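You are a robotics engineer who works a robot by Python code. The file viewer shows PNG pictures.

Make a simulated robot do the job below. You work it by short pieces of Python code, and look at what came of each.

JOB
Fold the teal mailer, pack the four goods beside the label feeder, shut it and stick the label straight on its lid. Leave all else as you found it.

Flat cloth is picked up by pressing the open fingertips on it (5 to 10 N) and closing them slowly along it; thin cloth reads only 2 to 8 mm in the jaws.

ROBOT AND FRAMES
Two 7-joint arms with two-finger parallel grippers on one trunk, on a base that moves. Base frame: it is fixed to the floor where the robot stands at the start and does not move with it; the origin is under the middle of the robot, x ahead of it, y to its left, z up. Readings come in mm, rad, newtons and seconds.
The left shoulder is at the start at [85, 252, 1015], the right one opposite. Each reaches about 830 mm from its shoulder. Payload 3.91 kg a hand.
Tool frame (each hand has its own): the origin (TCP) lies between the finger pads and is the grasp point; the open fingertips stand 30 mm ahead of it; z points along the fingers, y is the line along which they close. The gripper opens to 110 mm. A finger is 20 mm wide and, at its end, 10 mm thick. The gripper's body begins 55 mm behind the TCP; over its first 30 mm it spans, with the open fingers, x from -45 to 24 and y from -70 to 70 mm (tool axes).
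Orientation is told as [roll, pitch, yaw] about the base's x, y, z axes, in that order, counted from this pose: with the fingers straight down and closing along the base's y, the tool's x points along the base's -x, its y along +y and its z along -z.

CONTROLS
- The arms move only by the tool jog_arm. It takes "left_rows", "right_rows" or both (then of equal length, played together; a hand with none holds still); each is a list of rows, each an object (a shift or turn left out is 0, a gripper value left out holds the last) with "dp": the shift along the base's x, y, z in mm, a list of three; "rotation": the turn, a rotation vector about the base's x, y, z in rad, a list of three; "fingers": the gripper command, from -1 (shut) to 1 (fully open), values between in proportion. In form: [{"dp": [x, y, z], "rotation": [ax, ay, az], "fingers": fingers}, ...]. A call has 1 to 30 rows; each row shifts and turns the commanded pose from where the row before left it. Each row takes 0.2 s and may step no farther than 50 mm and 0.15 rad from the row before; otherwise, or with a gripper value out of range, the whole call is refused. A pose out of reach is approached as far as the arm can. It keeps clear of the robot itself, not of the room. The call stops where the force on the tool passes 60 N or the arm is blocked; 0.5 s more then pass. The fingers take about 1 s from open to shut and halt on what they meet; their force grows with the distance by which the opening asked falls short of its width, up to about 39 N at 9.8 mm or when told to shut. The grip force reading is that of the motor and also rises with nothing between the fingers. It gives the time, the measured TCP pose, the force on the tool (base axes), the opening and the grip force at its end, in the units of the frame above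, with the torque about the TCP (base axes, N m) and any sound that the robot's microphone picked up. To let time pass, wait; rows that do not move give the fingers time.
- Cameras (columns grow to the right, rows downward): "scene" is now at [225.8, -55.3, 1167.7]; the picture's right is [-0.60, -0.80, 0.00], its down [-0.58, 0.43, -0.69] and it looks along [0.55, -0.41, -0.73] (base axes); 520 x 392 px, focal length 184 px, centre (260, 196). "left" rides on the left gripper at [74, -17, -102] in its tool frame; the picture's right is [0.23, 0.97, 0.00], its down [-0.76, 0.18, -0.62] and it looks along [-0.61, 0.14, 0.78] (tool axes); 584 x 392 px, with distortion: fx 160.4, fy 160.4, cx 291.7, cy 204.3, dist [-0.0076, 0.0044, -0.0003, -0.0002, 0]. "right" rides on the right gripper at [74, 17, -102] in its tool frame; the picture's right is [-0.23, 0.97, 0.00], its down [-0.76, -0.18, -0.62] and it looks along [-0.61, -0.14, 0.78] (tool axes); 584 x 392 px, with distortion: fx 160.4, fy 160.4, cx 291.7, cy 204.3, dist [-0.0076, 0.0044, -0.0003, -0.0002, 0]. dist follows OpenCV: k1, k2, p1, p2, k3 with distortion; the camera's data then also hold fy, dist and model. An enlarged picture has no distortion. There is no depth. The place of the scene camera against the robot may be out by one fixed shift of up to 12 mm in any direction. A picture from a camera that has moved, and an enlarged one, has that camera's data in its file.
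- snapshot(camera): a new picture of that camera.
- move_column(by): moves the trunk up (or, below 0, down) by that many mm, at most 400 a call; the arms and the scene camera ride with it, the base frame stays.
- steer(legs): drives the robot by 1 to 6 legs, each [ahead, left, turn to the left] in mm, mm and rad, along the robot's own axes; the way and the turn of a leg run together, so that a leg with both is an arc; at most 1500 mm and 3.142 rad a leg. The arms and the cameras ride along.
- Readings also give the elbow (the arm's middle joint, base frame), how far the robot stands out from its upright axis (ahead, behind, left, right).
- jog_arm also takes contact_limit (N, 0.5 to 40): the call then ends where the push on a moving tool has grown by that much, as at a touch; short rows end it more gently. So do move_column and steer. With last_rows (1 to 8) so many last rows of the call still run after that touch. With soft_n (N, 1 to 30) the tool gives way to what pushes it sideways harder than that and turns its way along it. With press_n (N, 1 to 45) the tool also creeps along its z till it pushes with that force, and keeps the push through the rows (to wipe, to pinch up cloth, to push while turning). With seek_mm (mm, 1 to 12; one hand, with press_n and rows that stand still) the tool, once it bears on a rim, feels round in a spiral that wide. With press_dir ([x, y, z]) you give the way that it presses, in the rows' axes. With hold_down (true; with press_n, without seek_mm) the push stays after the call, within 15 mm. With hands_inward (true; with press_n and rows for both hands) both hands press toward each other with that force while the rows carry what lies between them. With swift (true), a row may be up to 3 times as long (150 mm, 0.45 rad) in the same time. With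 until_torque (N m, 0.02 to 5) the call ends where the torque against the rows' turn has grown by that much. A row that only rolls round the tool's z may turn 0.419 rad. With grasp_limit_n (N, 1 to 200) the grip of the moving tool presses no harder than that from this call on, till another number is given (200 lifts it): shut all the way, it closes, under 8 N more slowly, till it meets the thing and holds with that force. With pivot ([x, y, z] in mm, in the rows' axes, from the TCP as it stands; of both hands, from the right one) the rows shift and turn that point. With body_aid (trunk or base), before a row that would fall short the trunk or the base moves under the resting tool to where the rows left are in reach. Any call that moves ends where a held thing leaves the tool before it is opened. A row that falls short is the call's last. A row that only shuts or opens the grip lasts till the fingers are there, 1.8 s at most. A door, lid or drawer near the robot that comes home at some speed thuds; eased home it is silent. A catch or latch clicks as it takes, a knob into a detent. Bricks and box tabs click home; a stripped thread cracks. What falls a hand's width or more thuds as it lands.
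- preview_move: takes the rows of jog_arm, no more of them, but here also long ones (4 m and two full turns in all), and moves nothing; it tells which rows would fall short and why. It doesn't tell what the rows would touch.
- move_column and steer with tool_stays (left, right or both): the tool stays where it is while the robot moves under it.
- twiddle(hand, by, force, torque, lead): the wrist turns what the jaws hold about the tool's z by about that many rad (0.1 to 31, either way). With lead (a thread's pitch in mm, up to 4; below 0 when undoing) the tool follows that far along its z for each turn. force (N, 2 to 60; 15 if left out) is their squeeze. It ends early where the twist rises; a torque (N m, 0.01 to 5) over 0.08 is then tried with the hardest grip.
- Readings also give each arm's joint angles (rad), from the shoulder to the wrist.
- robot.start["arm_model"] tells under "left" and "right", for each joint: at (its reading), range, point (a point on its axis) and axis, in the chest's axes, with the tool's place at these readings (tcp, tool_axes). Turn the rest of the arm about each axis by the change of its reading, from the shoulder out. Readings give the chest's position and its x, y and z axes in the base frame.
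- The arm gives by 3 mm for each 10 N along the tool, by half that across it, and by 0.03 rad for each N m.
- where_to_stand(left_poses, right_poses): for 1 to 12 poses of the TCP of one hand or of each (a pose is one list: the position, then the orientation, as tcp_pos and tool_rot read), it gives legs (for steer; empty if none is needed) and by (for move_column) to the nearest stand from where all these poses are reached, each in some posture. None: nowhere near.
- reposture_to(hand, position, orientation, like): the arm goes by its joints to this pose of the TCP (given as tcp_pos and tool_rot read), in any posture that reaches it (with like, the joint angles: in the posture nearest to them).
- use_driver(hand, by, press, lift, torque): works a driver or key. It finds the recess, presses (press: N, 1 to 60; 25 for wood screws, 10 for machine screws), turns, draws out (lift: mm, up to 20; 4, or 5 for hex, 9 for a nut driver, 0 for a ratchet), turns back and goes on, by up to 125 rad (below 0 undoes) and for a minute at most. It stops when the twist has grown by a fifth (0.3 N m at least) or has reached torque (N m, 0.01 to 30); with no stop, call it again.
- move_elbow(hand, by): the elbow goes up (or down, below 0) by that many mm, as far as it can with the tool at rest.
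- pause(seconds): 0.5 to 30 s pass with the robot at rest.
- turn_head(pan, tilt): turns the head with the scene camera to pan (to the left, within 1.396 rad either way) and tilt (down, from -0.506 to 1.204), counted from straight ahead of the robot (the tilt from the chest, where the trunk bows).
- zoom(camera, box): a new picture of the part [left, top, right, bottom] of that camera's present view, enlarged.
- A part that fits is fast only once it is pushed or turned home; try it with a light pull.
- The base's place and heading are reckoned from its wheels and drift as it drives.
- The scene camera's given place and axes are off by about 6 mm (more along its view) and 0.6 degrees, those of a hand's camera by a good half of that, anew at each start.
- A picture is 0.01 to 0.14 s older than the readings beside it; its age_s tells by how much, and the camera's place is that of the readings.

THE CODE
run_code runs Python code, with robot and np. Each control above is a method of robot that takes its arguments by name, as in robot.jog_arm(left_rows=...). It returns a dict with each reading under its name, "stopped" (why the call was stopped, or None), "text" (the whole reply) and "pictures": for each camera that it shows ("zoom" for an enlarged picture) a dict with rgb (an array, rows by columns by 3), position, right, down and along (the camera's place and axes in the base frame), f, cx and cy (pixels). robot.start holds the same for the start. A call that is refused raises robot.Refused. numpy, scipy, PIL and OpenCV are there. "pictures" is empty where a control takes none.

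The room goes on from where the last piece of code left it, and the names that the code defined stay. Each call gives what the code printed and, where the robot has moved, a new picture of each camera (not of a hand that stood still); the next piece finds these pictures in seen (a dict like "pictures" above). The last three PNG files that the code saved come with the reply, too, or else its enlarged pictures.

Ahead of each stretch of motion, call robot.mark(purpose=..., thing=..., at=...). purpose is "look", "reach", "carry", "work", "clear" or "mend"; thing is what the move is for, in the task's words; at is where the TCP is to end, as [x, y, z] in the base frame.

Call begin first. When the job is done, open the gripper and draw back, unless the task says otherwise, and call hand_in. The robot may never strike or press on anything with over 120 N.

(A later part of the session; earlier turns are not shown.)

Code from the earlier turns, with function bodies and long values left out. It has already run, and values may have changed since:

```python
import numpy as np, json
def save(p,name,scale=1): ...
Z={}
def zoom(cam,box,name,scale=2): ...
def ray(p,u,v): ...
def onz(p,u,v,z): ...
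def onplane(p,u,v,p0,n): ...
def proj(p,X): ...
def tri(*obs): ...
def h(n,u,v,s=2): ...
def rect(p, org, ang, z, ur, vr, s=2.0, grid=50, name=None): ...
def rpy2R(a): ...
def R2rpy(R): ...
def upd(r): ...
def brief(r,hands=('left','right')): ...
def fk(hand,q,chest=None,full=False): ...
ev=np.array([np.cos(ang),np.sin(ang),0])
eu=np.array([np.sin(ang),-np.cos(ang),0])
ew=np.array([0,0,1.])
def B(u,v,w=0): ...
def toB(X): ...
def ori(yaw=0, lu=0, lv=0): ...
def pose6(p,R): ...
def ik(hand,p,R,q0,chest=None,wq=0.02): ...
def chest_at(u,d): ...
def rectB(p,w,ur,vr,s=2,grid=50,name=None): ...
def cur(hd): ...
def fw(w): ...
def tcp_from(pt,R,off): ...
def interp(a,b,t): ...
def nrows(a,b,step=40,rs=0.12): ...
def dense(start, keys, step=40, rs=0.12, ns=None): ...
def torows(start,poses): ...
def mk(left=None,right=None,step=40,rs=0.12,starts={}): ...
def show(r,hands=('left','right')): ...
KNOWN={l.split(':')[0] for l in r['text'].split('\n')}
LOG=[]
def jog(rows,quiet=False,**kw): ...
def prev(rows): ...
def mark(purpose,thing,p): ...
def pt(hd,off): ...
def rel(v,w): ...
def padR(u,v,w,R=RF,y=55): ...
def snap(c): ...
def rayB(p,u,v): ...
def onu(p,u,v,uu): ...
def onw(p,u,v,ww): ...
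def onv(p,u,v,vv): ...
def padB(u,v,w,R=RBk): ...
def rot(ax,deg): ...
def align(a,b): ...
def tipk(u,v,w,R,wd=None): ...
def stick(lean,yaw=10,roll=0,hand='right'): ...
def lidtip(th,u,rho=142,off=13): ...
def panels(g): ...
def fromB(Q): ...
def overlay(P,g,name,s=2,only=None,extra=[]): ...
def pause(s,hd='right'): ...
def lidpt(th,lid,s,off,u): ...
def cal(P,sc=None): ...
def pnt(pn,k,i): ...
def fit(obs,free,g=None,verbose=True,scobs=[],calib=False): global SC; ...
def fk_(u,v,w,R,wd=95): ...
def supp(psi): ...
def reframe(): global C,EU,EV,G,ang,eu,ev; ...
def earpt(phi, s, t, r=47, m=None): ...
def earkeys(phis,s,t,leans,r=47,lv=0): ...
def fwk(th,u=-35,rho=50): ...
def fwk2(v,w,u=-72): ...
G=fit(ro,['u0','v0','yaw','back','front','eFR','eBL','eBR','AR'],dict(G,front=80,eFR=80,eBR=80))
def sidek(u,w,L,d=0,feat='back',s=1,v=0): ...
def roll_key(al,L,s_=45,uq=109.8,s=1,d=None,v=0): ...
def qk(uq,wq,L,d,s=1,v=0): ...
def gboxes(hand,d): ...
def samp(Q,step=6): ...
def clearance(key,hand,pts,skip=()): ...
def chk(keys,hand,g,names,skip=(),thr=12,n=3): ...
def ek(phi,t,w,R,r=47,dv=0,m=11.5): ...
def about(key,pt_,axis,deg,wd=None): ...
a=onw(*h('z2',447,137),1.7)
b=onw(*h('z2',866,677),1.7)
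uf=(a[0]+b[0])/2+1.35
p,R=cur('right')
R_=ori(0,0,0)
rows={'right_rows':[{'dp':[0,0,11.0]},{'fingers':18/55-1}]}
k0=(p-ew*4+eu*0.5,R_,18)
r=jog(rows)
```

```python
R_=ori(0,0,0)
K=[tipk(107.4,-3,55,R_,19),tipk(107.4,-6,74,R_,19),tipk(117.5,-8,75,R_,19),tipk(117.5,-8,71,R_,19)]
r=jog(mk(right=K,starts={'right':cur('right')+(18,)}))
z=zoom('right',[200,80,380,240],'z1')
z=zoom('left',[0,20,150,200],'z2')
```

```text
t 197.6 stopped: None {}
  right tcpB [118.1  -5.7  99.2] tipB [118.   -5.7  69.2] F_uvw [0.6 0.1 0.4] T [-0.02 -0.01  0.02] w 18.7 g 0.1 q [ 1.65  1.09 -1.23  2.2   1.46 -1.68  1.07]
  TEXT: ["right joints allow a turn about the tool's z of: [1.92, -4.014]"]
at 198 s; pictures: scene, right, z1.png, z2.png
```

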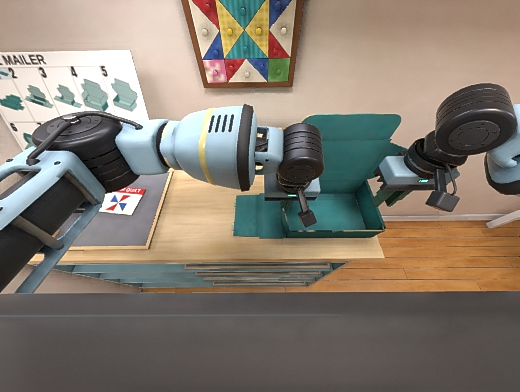

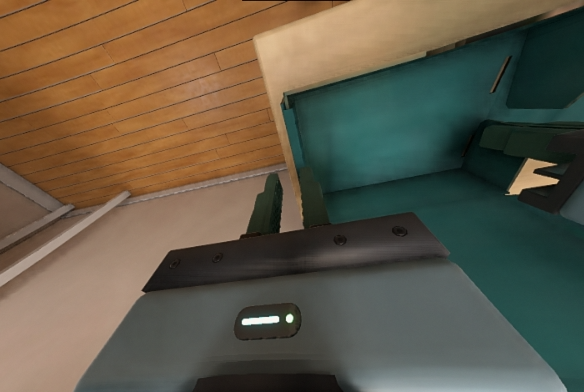

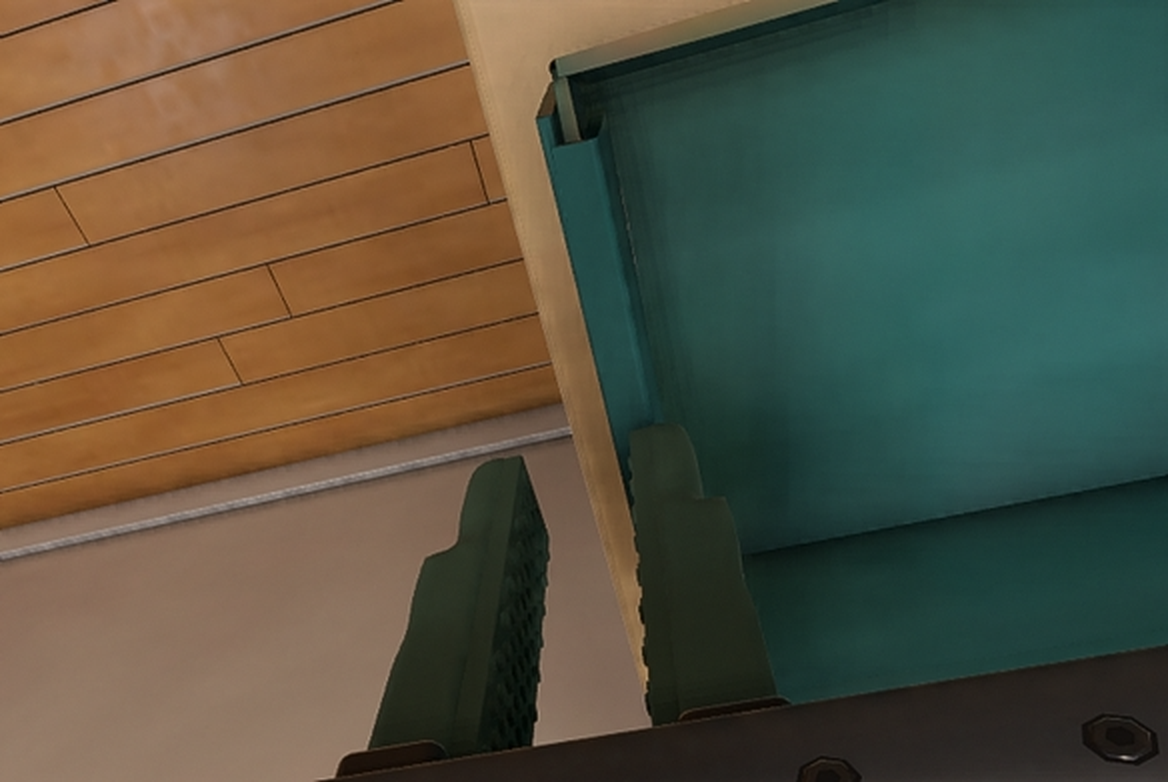

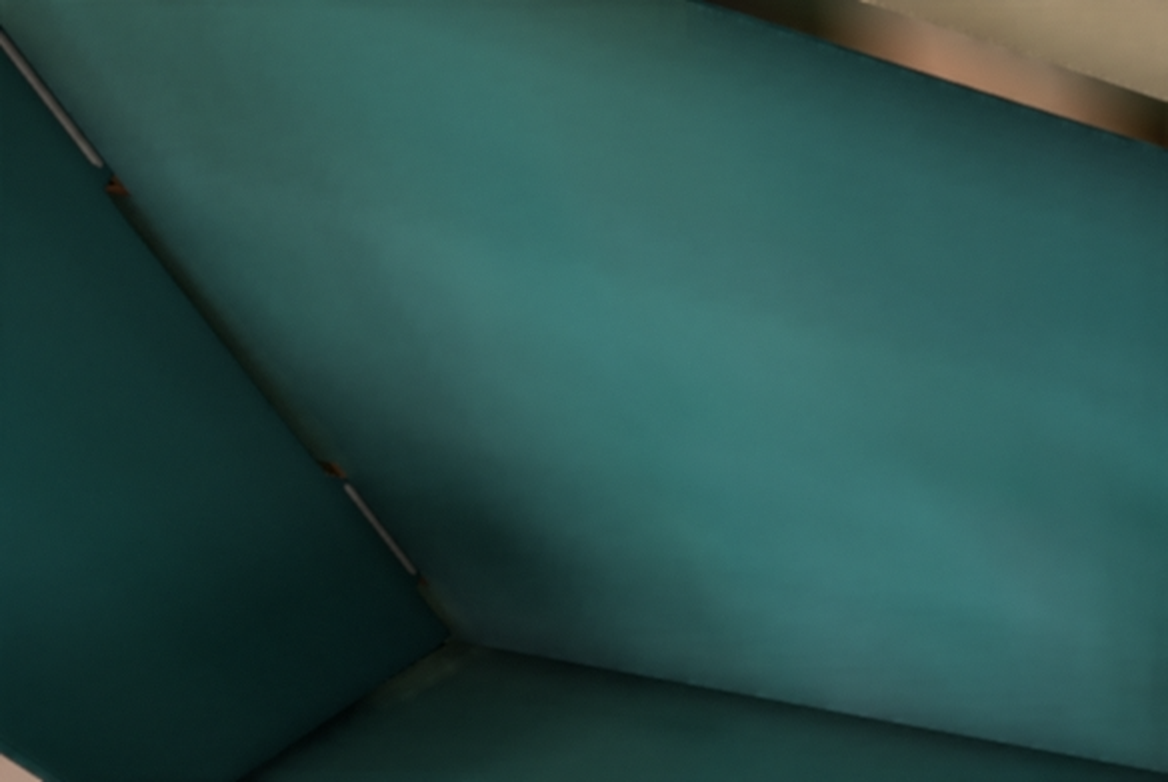

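```python
mark('work','teal mailer right wall top',cur('right')[0]-ew*4)
r=upd(robot.jog_arm(right_rows=[{}]*6,press_n=25)); show(r)
z=zoom('right',[200,80,380,240],'z1')
z=zoom('left',[30,100,130,190],'z2')
```

```text
t 199.0 stopped: None {}
  left tcpB [-103.5   14.2   50.6] tipB [-103.6   18.4   20.9] F_uvw [ 0.3  2.5 10.3] T [-0.53  0.08 -0.05] w 2.0 g 38.8 q [ 1.83  0.08 -1.62  1.71  1.26 -1.54  1.64]
  right tcpB [116.   -5.8  93.7] tipB [115.7  -5.8  63.7] F_uvw [ 1.9 -2.  23.9] T [-0.22  0.25  0.04] w 18.9 g 0.1 q [ 1.63  1.09 -1.23  2.19  1.45 -1.66  1.06]
  TEXT: ['left_mean force: [2.27, -1.16, 9.37]', 'right_mean force: [-1.42, -1.36, 16.94]', "right joints allow a turn about the tool's z of: [1.92, -4.014]"]
at 199 s; pictures: scene, right, z1.png, z2.png
```

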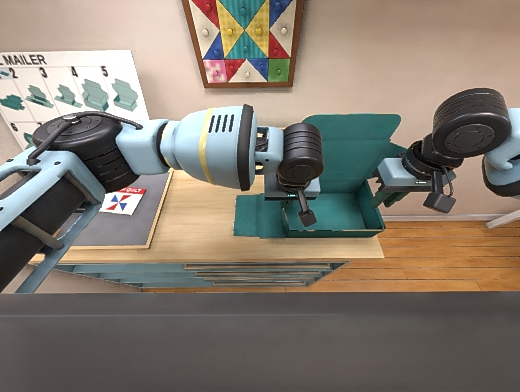

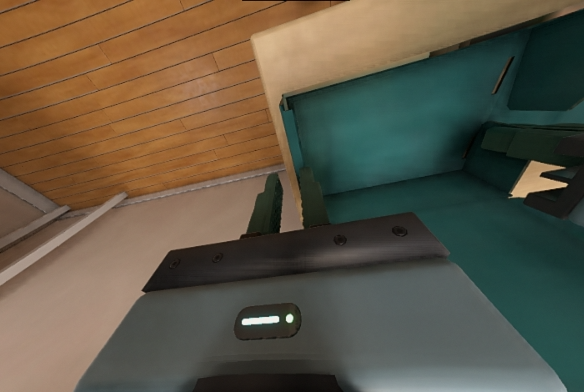

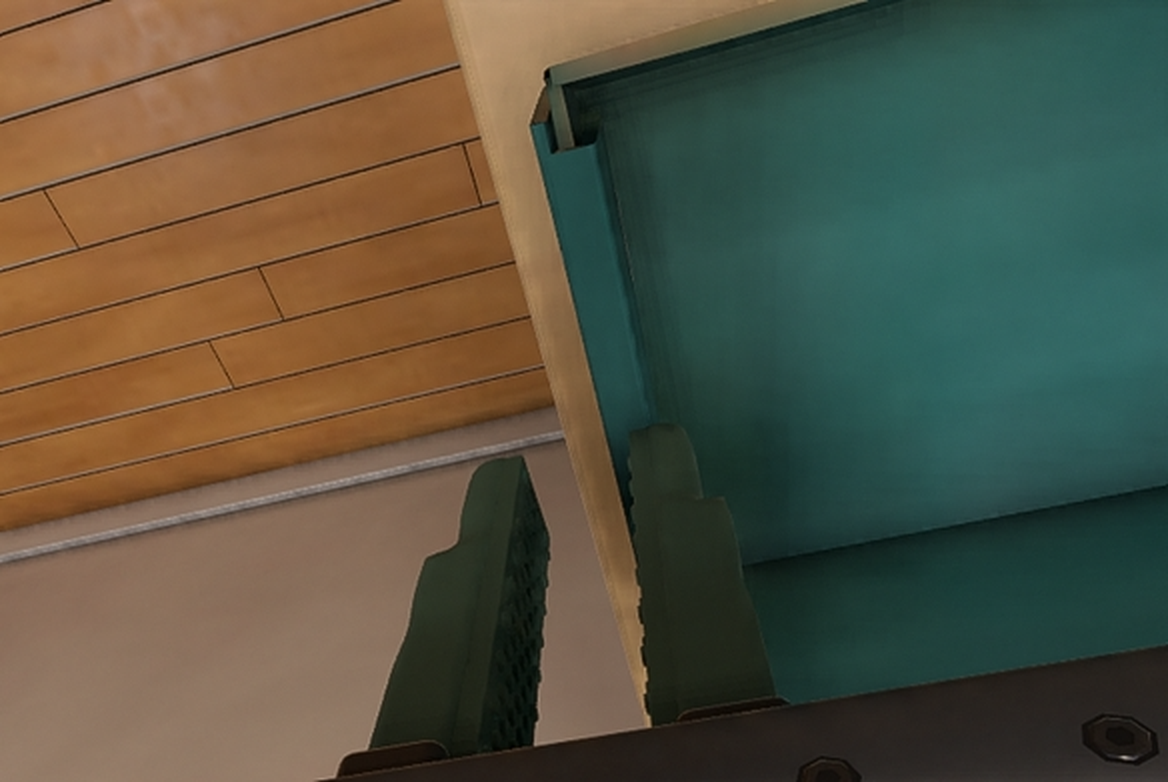

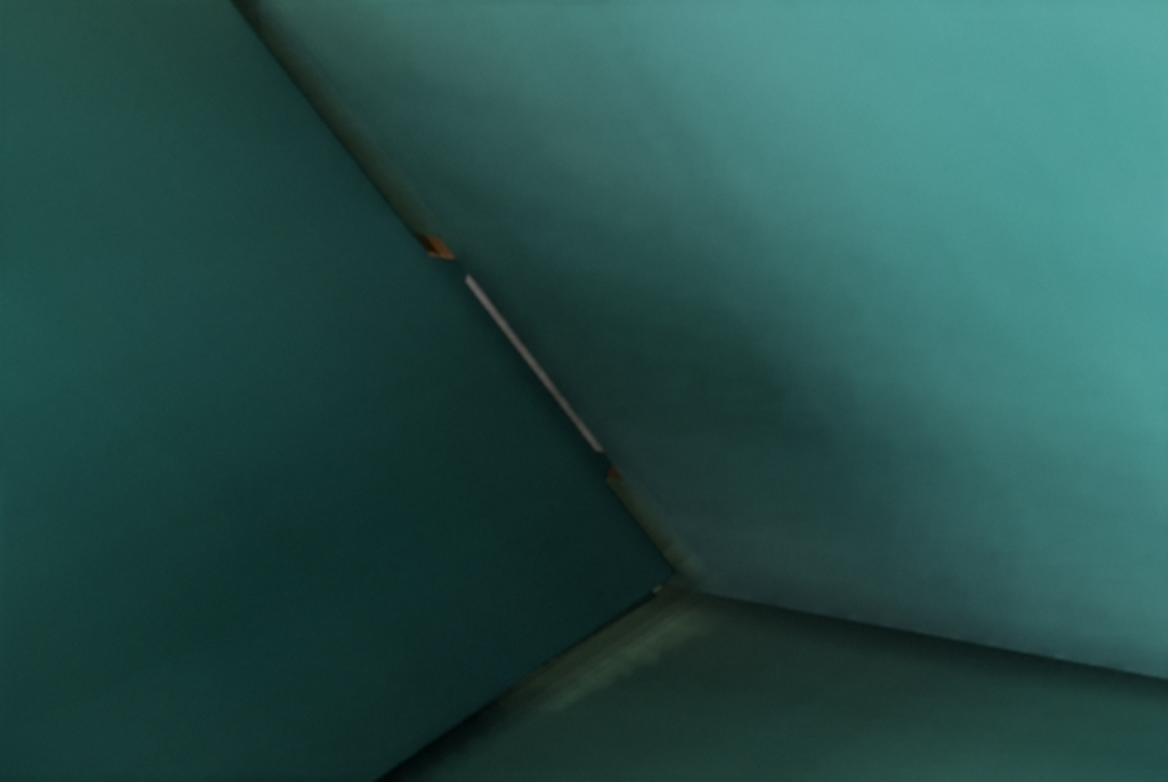

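```python
r=upd(robot.jog_arm(right_rows=[{}]*5,press_n=42)); show(r)
z=zoom('right',[255,80,315,130],'z1')
z=zoom('left',[55,122,88,162],'z2')
```

```text
t 200.4 stopped: None {}
  left tcpB [-103.7   14.1   50.6] tipB [-103.7   18.3   20.9] F_uvw [1.1 5.2 9.3] T [-0.64  0.05 -0.04] w 2.0 g 39.2 q [ 1.83  0.08 -1.62  1.71  1.26 -1.54  1.64]
  right tcpB [117.4  -7.7  94. ] tipB [116.8  -7.5  64. ] F_uvw [ 2.7 -5.6 41.7] T [-0.24  0.42  0.04] w 18.9 g 0.0 q [ 1.62  1.09 -1.23  2.19  1.44 -1.65  1.06]
  TEXT: ['left_mean force: [4.38, -2.53, 9.02]', 'right_mean force: [-4.09, -1.36, 38.52]', "right joints allow a turn about the tool's z of: [1.92, -4.014]"]
at 200 s; pictures: scene, z1.png, z2.png
```

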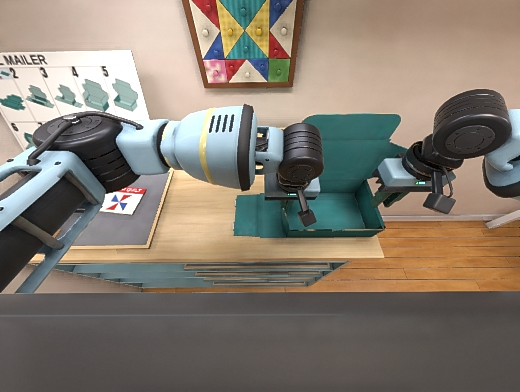

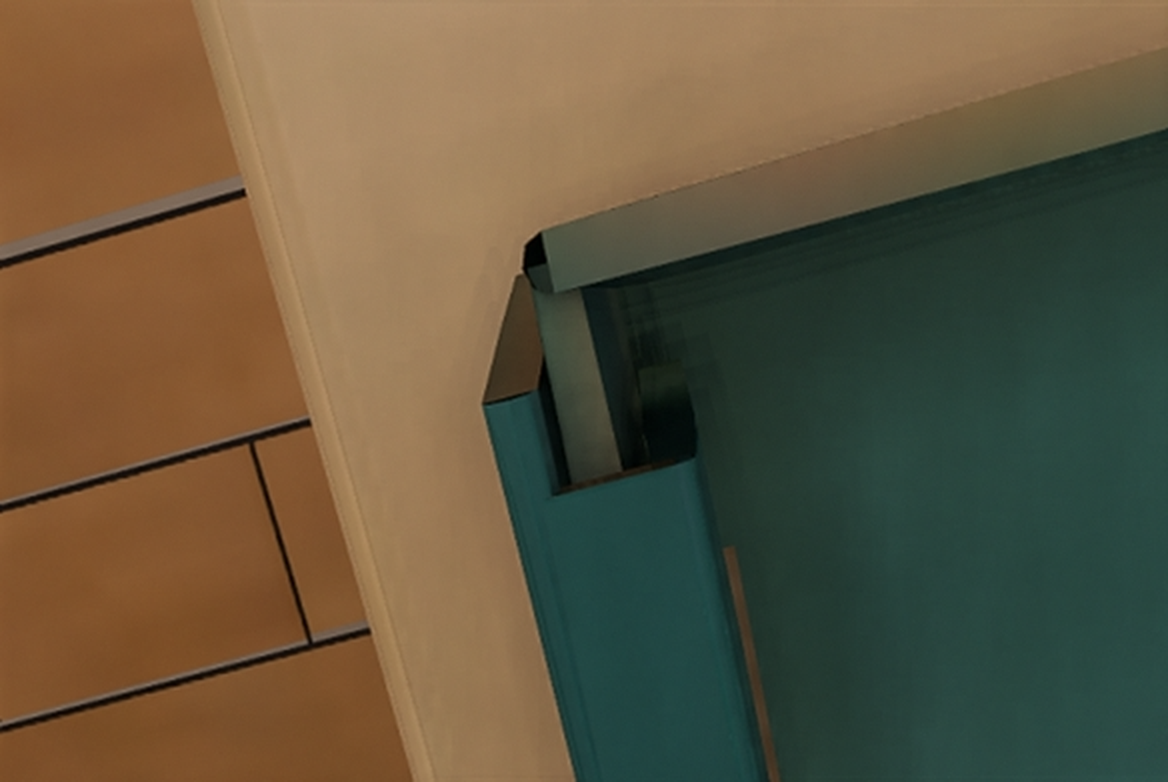

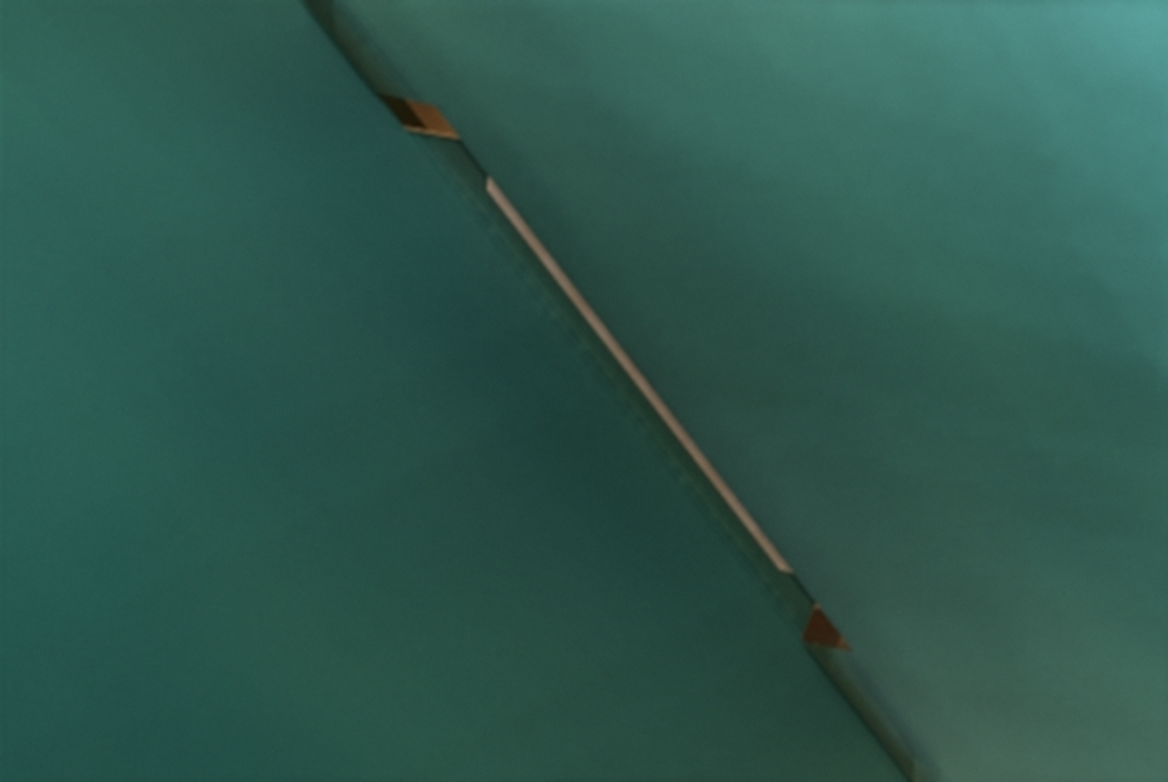

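```python
print(r['text']); print([k for k in r])
a=onw(*h('z2',434,107),1.7); b=onw(*h('z2',852,652),1.7); print('rim',a,b)
for uf in ((a[0]+b[0])/2+1.2,(a[0]+b[0])/2+0.3):
  for nm,(x,y) in {'caps top a':(487,190),'caps top b':(780,570),'edge a':(405,128),'edge b':(803,643)}.items():
    print(nm,onu(*h('z2',x,y),uf))
z=zoom('scene',[335,190,395,242],'z3')
z=zoom('right',[270,105,320,175],'z1')
```

```text
time_s: 200.4
left_tcp_pos: [441.8, -314.5, 901.6]
left_tool_rot: [0.0, -0.142, -0.254]
left_force: [4.8, -2.3, 9.3]
left_mean force: [4.38, -2.53, 9.02]
left_ft_torque: [0.21, 0.61, -0.04]
left_width: 2.0
left_grip_force: 39.2
left_joint angles: [1.829, 0.084, -1.62, 1.709, 1.26, -1.543, 1.637]
left_elbow: [484.6, -9.0, 1104.0]
right_tcp_pos: [366.3, -523.5, 945.0]
right_tool_rot: [0.022, -0.008, -0.246]
right_force: [-6.1, -1.2, 41.7]
right_mean force: [-4.09, -1.36, 38.52]
right_ft_torque: [0.47, 0.13, 0.04]
right_width: 18.9
right_grip_force: 0.0
right_joint angles: [1.621, 1.094, -1.227, 2.192, 1.443, -1.653, 1.056]
right_elbow: [134.5, -727.1, 1107.9]
right joints allow a turn about the tool's z of: [1.92, -4.014]
trunk travel left (down, up): [-423.0, 91.0]
robot x, y, heading: [46.5, -156.6, -0.252]
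stands out: [465.0, 282.0, 319.0, 605.0]
chest position: [83.3, -162.9, 1169.8]
chest axes: [[0.8833, -0.2276, -0.4098], [0.2492, 0.9685, -0.0008], [0.3971, -0.1014, 0.9122]]
head pan, tilt: [-0.002, 1.0]
['stopped', 'text', 'time_s', 'left_tcp_pos', 'left_tool_rot', 'left_force', 'left_mean force', 'left_ft_torque', 'left_width', 'left_grip_force', 'left_joint angles', 'left_elbow', 'right_tcp_pos', 'right_tool_rot', 'right_force', 'right_mean force', 'right_ft_torque', 'right_width', 'right_grip_force', 'right_joint angles', 'right_elbow', "right joints allow a turn about the tool's z of", 'trunk travel left (down, up)', 'robot x, y, heading', 'stands out', 'chest position', 'chest axes', 'head pan, tilt', 'pictures']
rim [98.1 24.9  1.7] [98.5 52.5  1.7]
caps top a [99.5 29.2  1. ]
caps top b [99.5 48.3  1.3]
edge a [99.5 25.9  2.2]
edge b [99.5 51.7  2.6]
caps top a [98.6 28.7  1.7]
caps top b [98.6 47.7  1.9]
edge a [98.6 25.5  2.8]
edge b [98.6 51.1  3.2]
at 200 s; pictures: z3.png, z1.png
```

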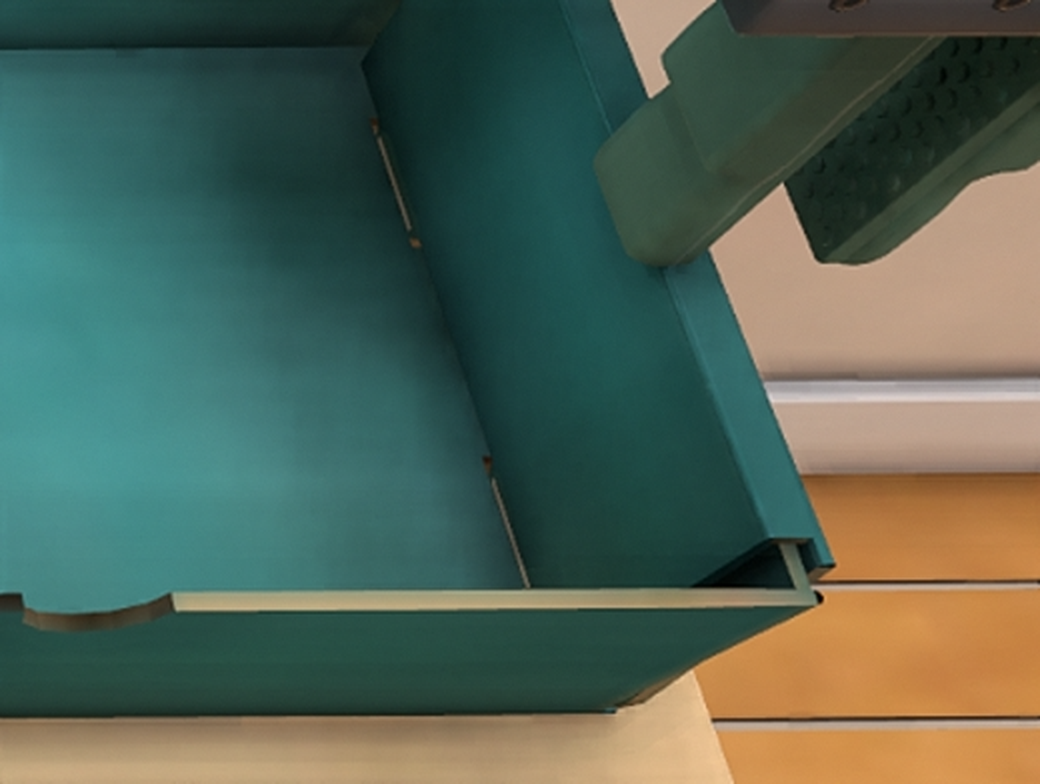

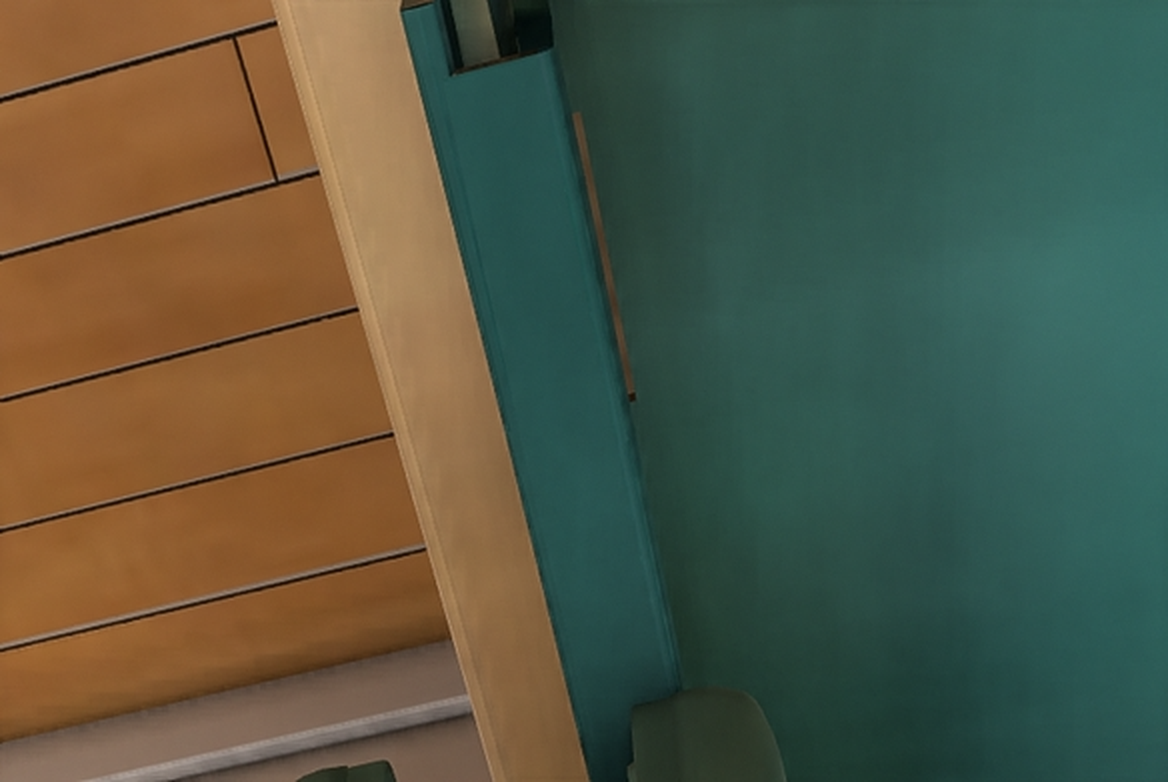

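```python
p,R=cur('right'); R_=ori(0,0,0)
k=tipk(116,-6,73,R_,19)
mark('clear','teal mailer right wall top',k[0])
r=jog(mk(right=[(p,R_,19),k],starts={'right':(p-ew*15,R_,19)}))
print(r['text'][-300:])
z=zoom('right',[255,80,330,170],'z1')
z=zoom('left',[55,122,88,162],'z2')
```

```text
t 201.2 stopped: None {}
  right tcpB [116.9  -4.9  99.7] tipB [116.7  -4.8  69.7] F_uvw [-0.2 -0.1  0. ] T [-0.01  0.01  0.01] w 19.0 g 0.1 q [ 1.64  1.08 -1.22  2.19  1.46 -1.69  1.07]
  TEXT: ["right joints allow a turn about the tool's z of: [1.92, -4.014]"]
, -4.014]
trunk travel left (down, up): [-423.0, 91.0]
robot x, y, heading: [46.5, -156.6, -0.252]
stands out: [466.0, 281.0, 318.0, 604.0]
chest position: [84.7, -164.0, 1170.3]
chest axes: [[0.8825, -0.227, -0.412], [0.2491, 0.9685, -0.0001], [0.399, -0.1026, 0.9112]]
head pan, tilt: [-0.002, 1.0]
at 201 s; pictures: scene, right, z1.png, z2.png
```

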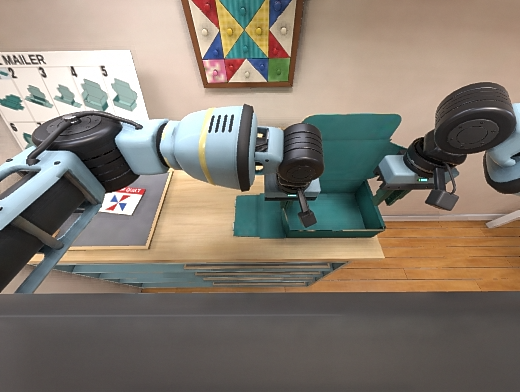

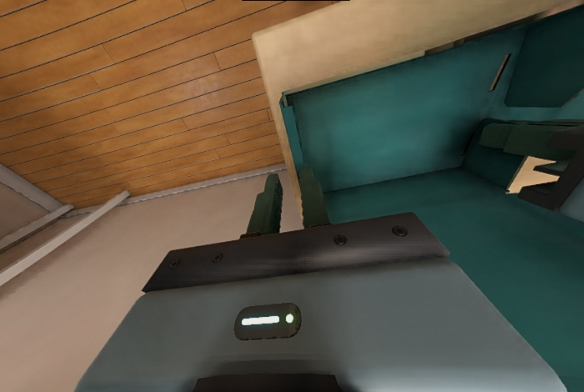

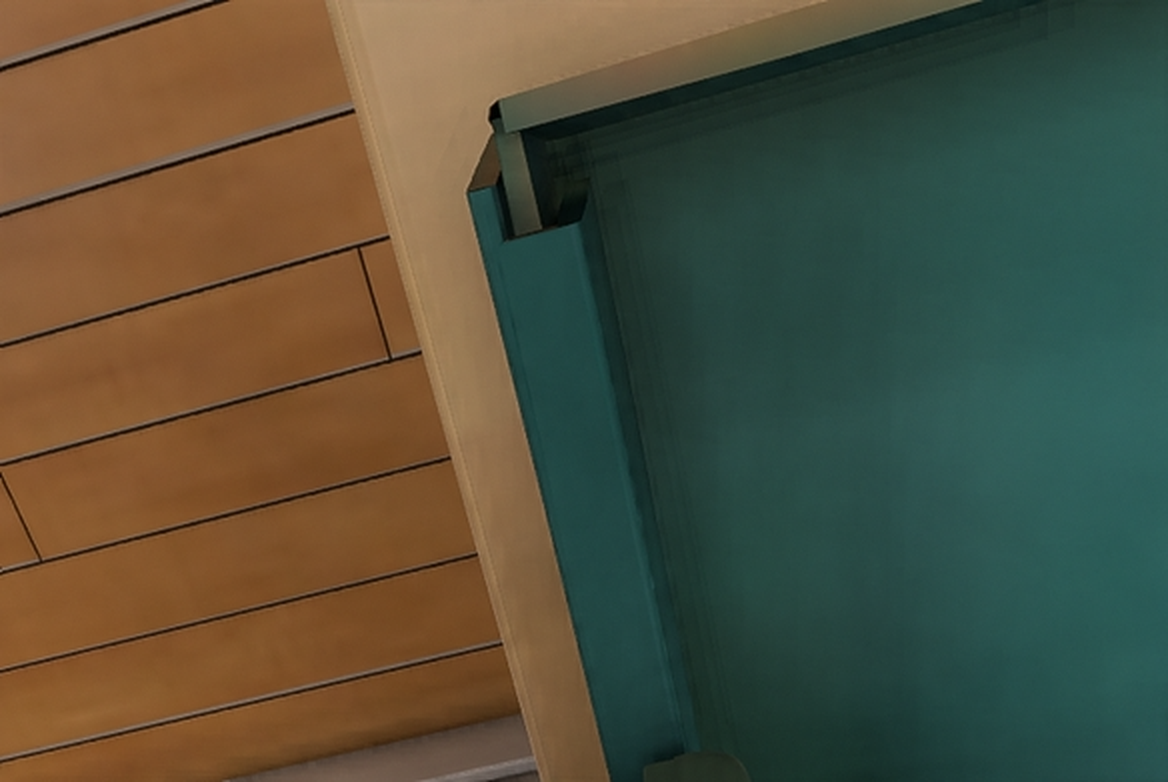

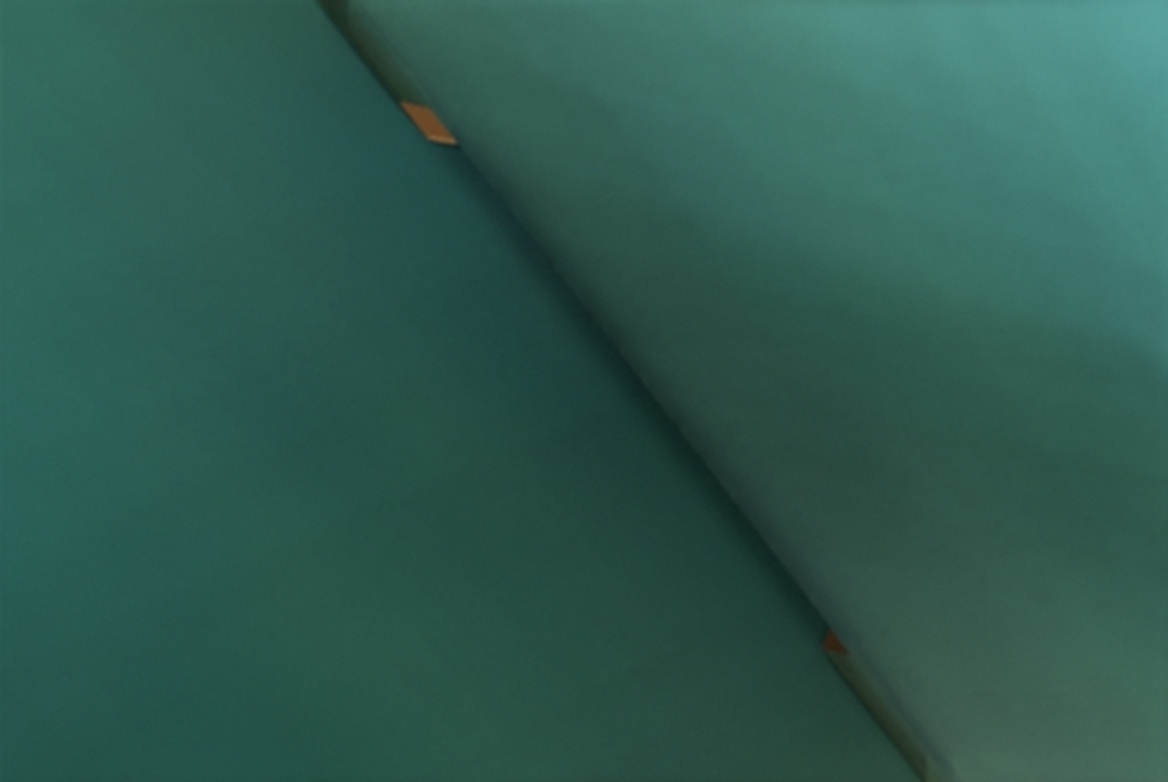

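```python
a=onw(*h('z2',430,107),1.7); b=onw(*h('z2',848,655),1.7); print('rim',a,b)
for uf in ((a[0]+b[0])/2+0.3,(a[0]+b[0])/2):
  for nm,(x,y) in {'edge a':(428,140),'edge b':(823,648)}.items():
    print(nm,onu(*h('z2',x,y),uf))
z=zoom('scene',[335,190,395,242],'z3')
z=zoom('left',[0,20,150,200],'z2')
for l in LOG:
    t=l['text']
    if any(w in t.lower() for w in ('click','sound','thud','heard','microphone')): print(l['time_s'],[x for x in t.split('\n') if x.split(':')[0] not in KNOWN])
```

```text
rim [98.2 25.1  1.7] [98.8 52.9  1.7]
edge a [98.8 26.5  2.2]
edge b [98.8 52.   2.5]
edge a [98.5 26.3  2.4]
edge b [98.5 51.8  2.7]
at 201 s; pictures: z3.png, z2.png
```

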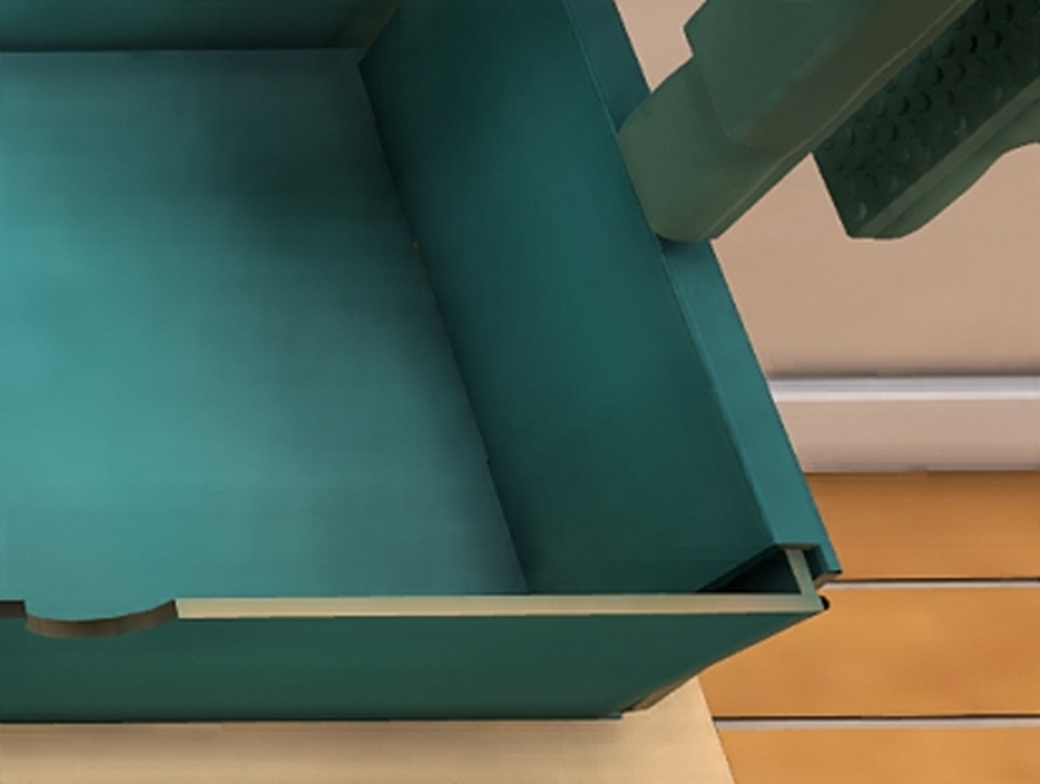

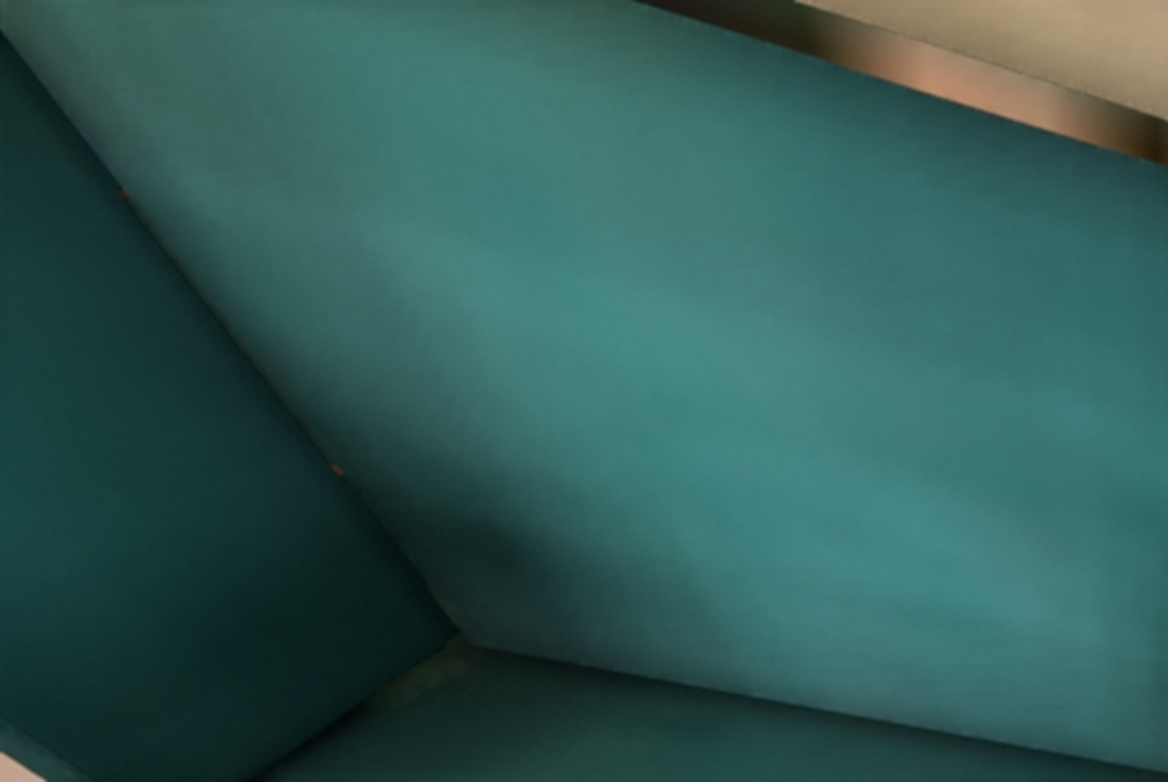

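```python
G.update(back=90,BR=90,CR=90,front=85,eFL=87,eBL=90)
Pr=snap('right'); overlay(Pr,G,'r.png')
def twok(d,dw=0,u=96,v=-38,s=1,lam=15):
    R=ori(s*90,0,-lam); sg=np.sign(R[:,1]@ev)
    return (tcp_from(B(s*u,v,66.5+dw),R,[0,sg*d/2,30]),R,d)
K=[tipk(112,-20,88,ori(25,0,-4),30),tipk(100,-50,90,ori(65,0,-11),46),twok(46,14),twok(46,2)]
st=cur('right')+(19,)
chk([st]+K,'right',G,['lid','dR','front','spR','outR'],thr=8)
rows=mk(right=K,starts={'right':st}); print(len(rows['right_rows'])); prev(rows)
```

```text
4 [ 96. -60.  63.] {'spR': (3.6, 'f-'), 'outR': (4.2, 'f-')}
15
{'right_rows': 15} right hand would fall short: row 12, 13, 14 (row 12: joint 4 at its end (1 is at the shoulder); short by 5.0 mm and 0.052 rad; the last pose is in reach with the trunk moved by 50.0 mm; with body_aid the robot looks for a place from which the rows are in reach)
at 201 s; pictures: scene, r.png
```

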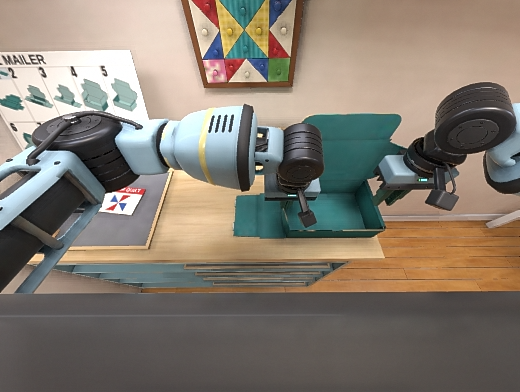

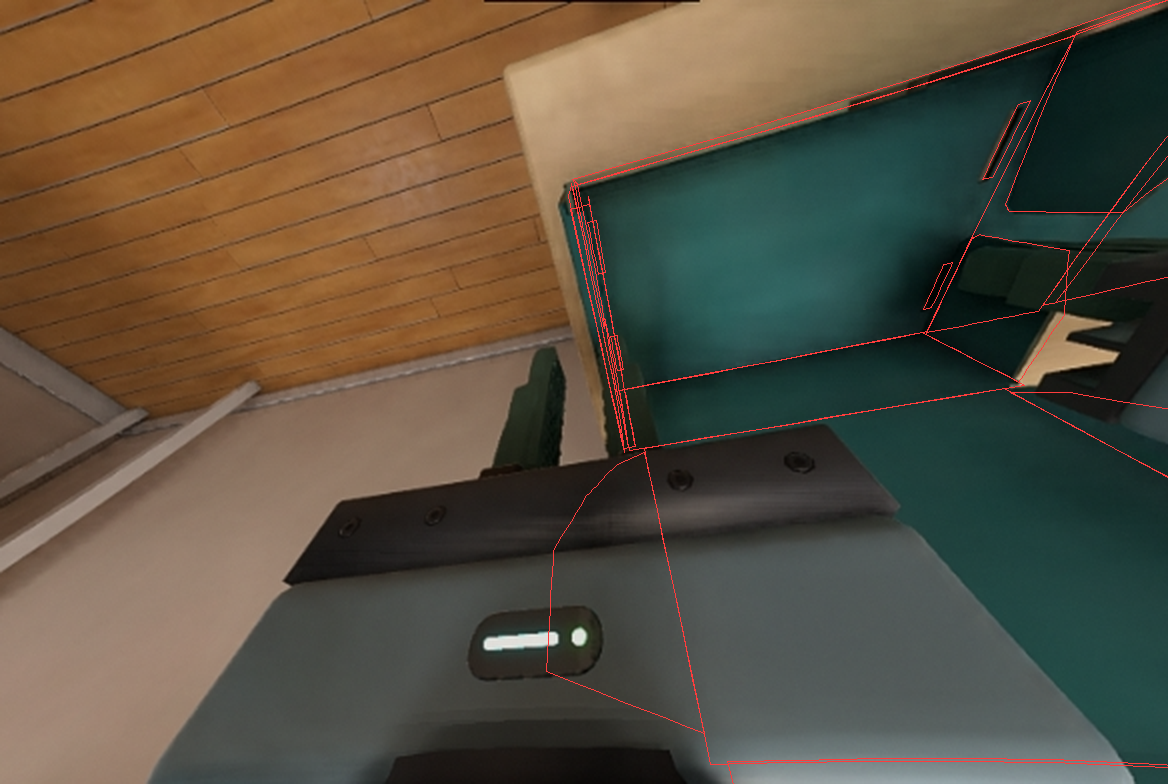

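```python
tw=lambda d,dw=0: twok(d,dw,u=96,v=2,lam=7.5)
K=[tipk(112,-12,86,ori(25,0,-2),40),tipk(100,-34,88,ori(65,0,-5),84),tw(84,17),tw(84,2)]
chk([st]+K,'right',G,['lid','dR','front','spR','outR'],thr=8)
rows=mk(right=K,starts={'right':st}); print(len(rows['right_rows']))
K2=[tw(78,1.5),tw(73,1),tw(69,0.5)]
r=robot.preview_move(**mk(right=K+K2,starts={'right':st})); print(r['text'])
if 'every row' in r['text']:
    mark('reach','teal mailer front wall and right wall top',K[-1][0])
    r=jog(rows)
    z=zoom('right',[190,100,400,260],'z1')
```

```text
4 [ 96. -40.  63.] {'spR': (3.6, 'f-'), 'outR': (4.2, 'f-')}
15
every row is in reach
t 204.8 stopped: None {}
  right tcpB [ 93.5 -43.9  94.4] tipB [ 93.6 -40.1  64.6] F_uvw [0.7 0.3 0. ] T [-0.   -0.02  0.  ] w 84.0 g 0.2 q [ 1.62  1.11 -1.27  2.41  1.31 -1.63 -0.32]
  TEXT: ["right joints allow a turn about the tool's z of: [3.316, -2.618]"]
at 205 s; pictures: scene, right, z1.png
```

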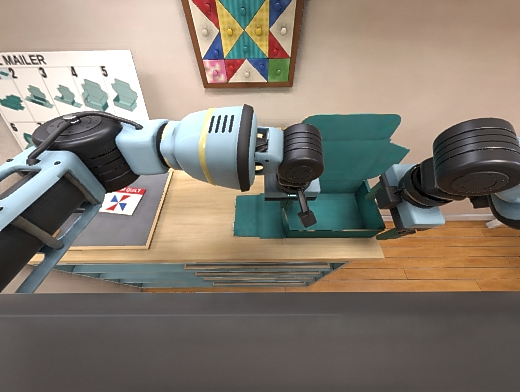

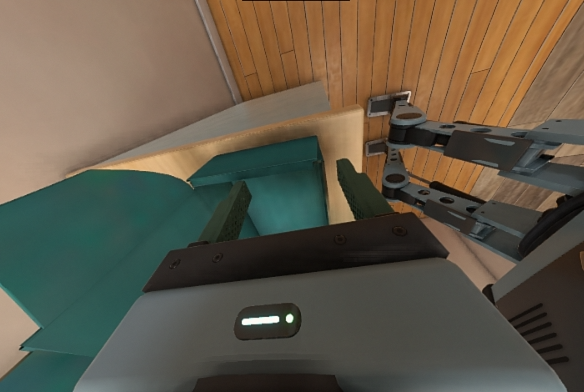

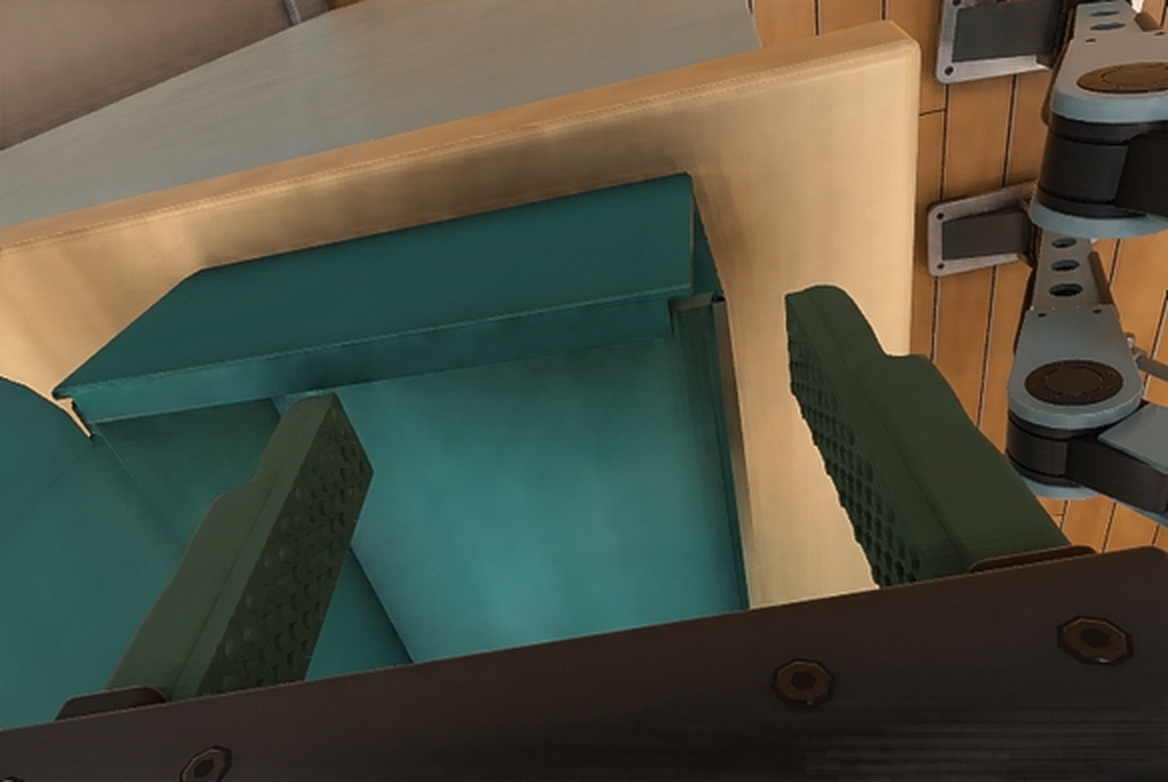

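```python
tw=lambda d,dw=0: twok(d,dw,u=98.5,v=2,lam=7.5)
K2=[tw(79,2.5),tw(74,2),tw(70,1)]
mark('work','teal mailer front wall and right wall top',tw(70,-2)[0])
r=jog(mk(right=K2,starts={'right':cur('right')+(84,)}))
z=zoom('right',[190,100,400,260],'z1')
```

```text
t 205.7 stopped: None {}
  right tcpB [100.3 -36.6  91.1] tipB [100.3 -32.7  61.4] F_uvw [ 1.  -2.8  1.3] T [-0.12 -0.07  0.05] w 70.4 g 1.1 q [ 1.61  1.13 -1.26  2.39  1.31 -1.61 -0.35]
  TEXT: ["right joints allow a turn about the tool's z of: [3.316, -2.618]"]
at 206 s; pictures: scene, right, z1.png
```

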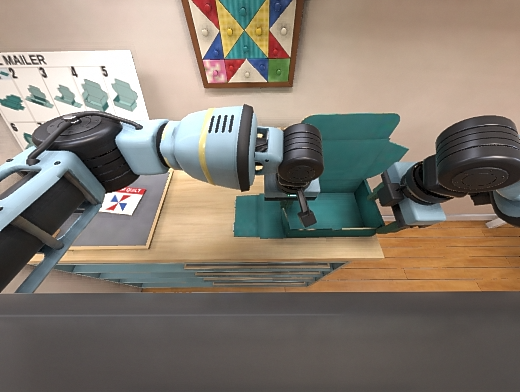

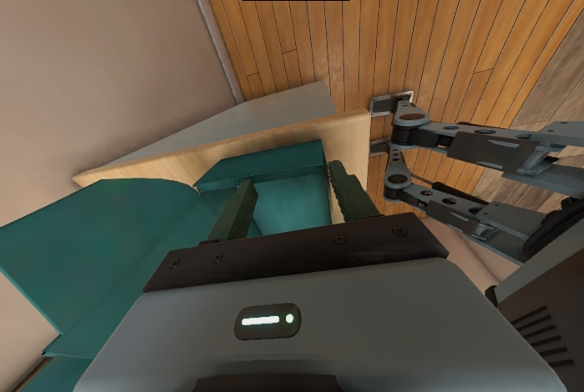

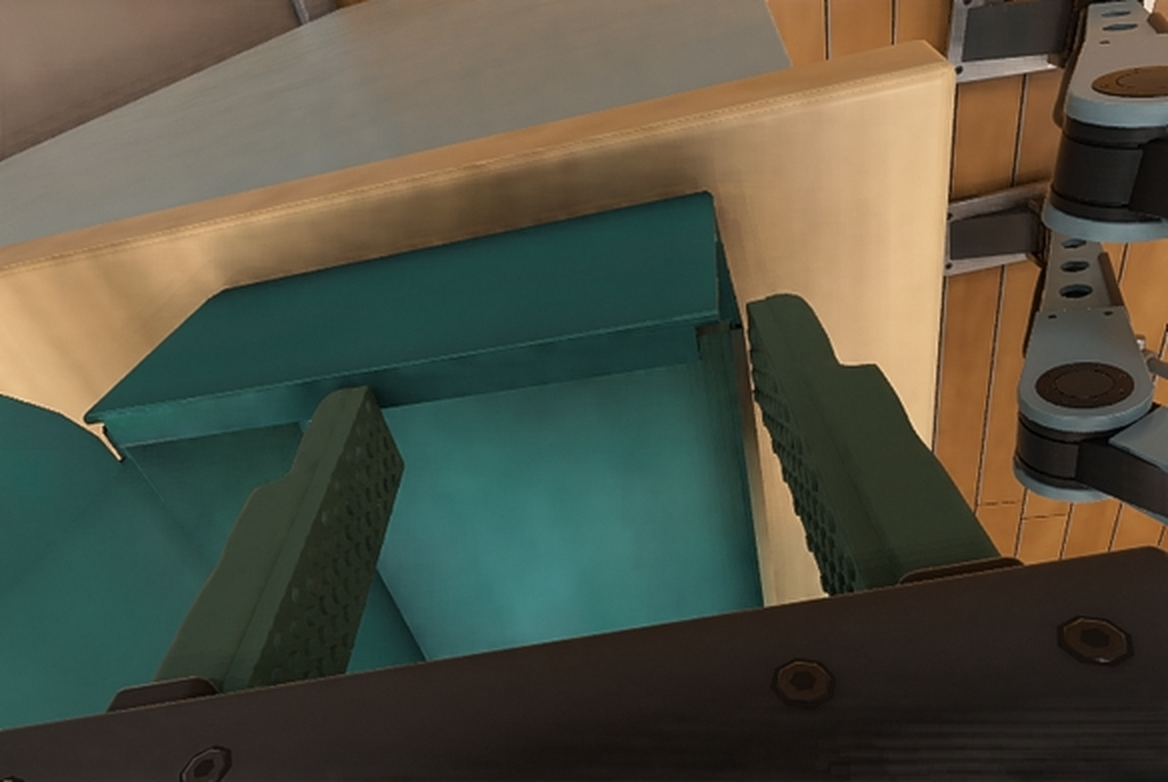

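```python
print('outer wall top end',onw(*h('z1',718,318),66),'bottom',onw(*h('z1',712,193),0),'front top',onw(*h('z1',745,328),65),onw(*h('z1',762,600),65),'finger',onw(*h('z1',747,303),57),'back end',onw(*h('z1',87,415),66),onw(*h('z1',222,290),0))
print(pt('right',[10,35.2,30]),pt('right',[10,-35.2,30]))
z=zoom('right',[310,130,360,200],'z2')
z=zoom('scene',[345,195,405,245],'z3')
```

```text
outer wall top end [111.1 -62.4  66. ] bottom [110.2 -62.    0. ] front top [108.  -66.6  65. ] [ 40.3 -64.5  65. ] finger [108.7 -67.4  57. ] back end [110.7  69.4  66. ] [109.1  72.5   0. ]
[110.3 -67.6  56.7] [110.2   2.2  65.9]
at 206 s; pictures: z2.png, z3.png
```

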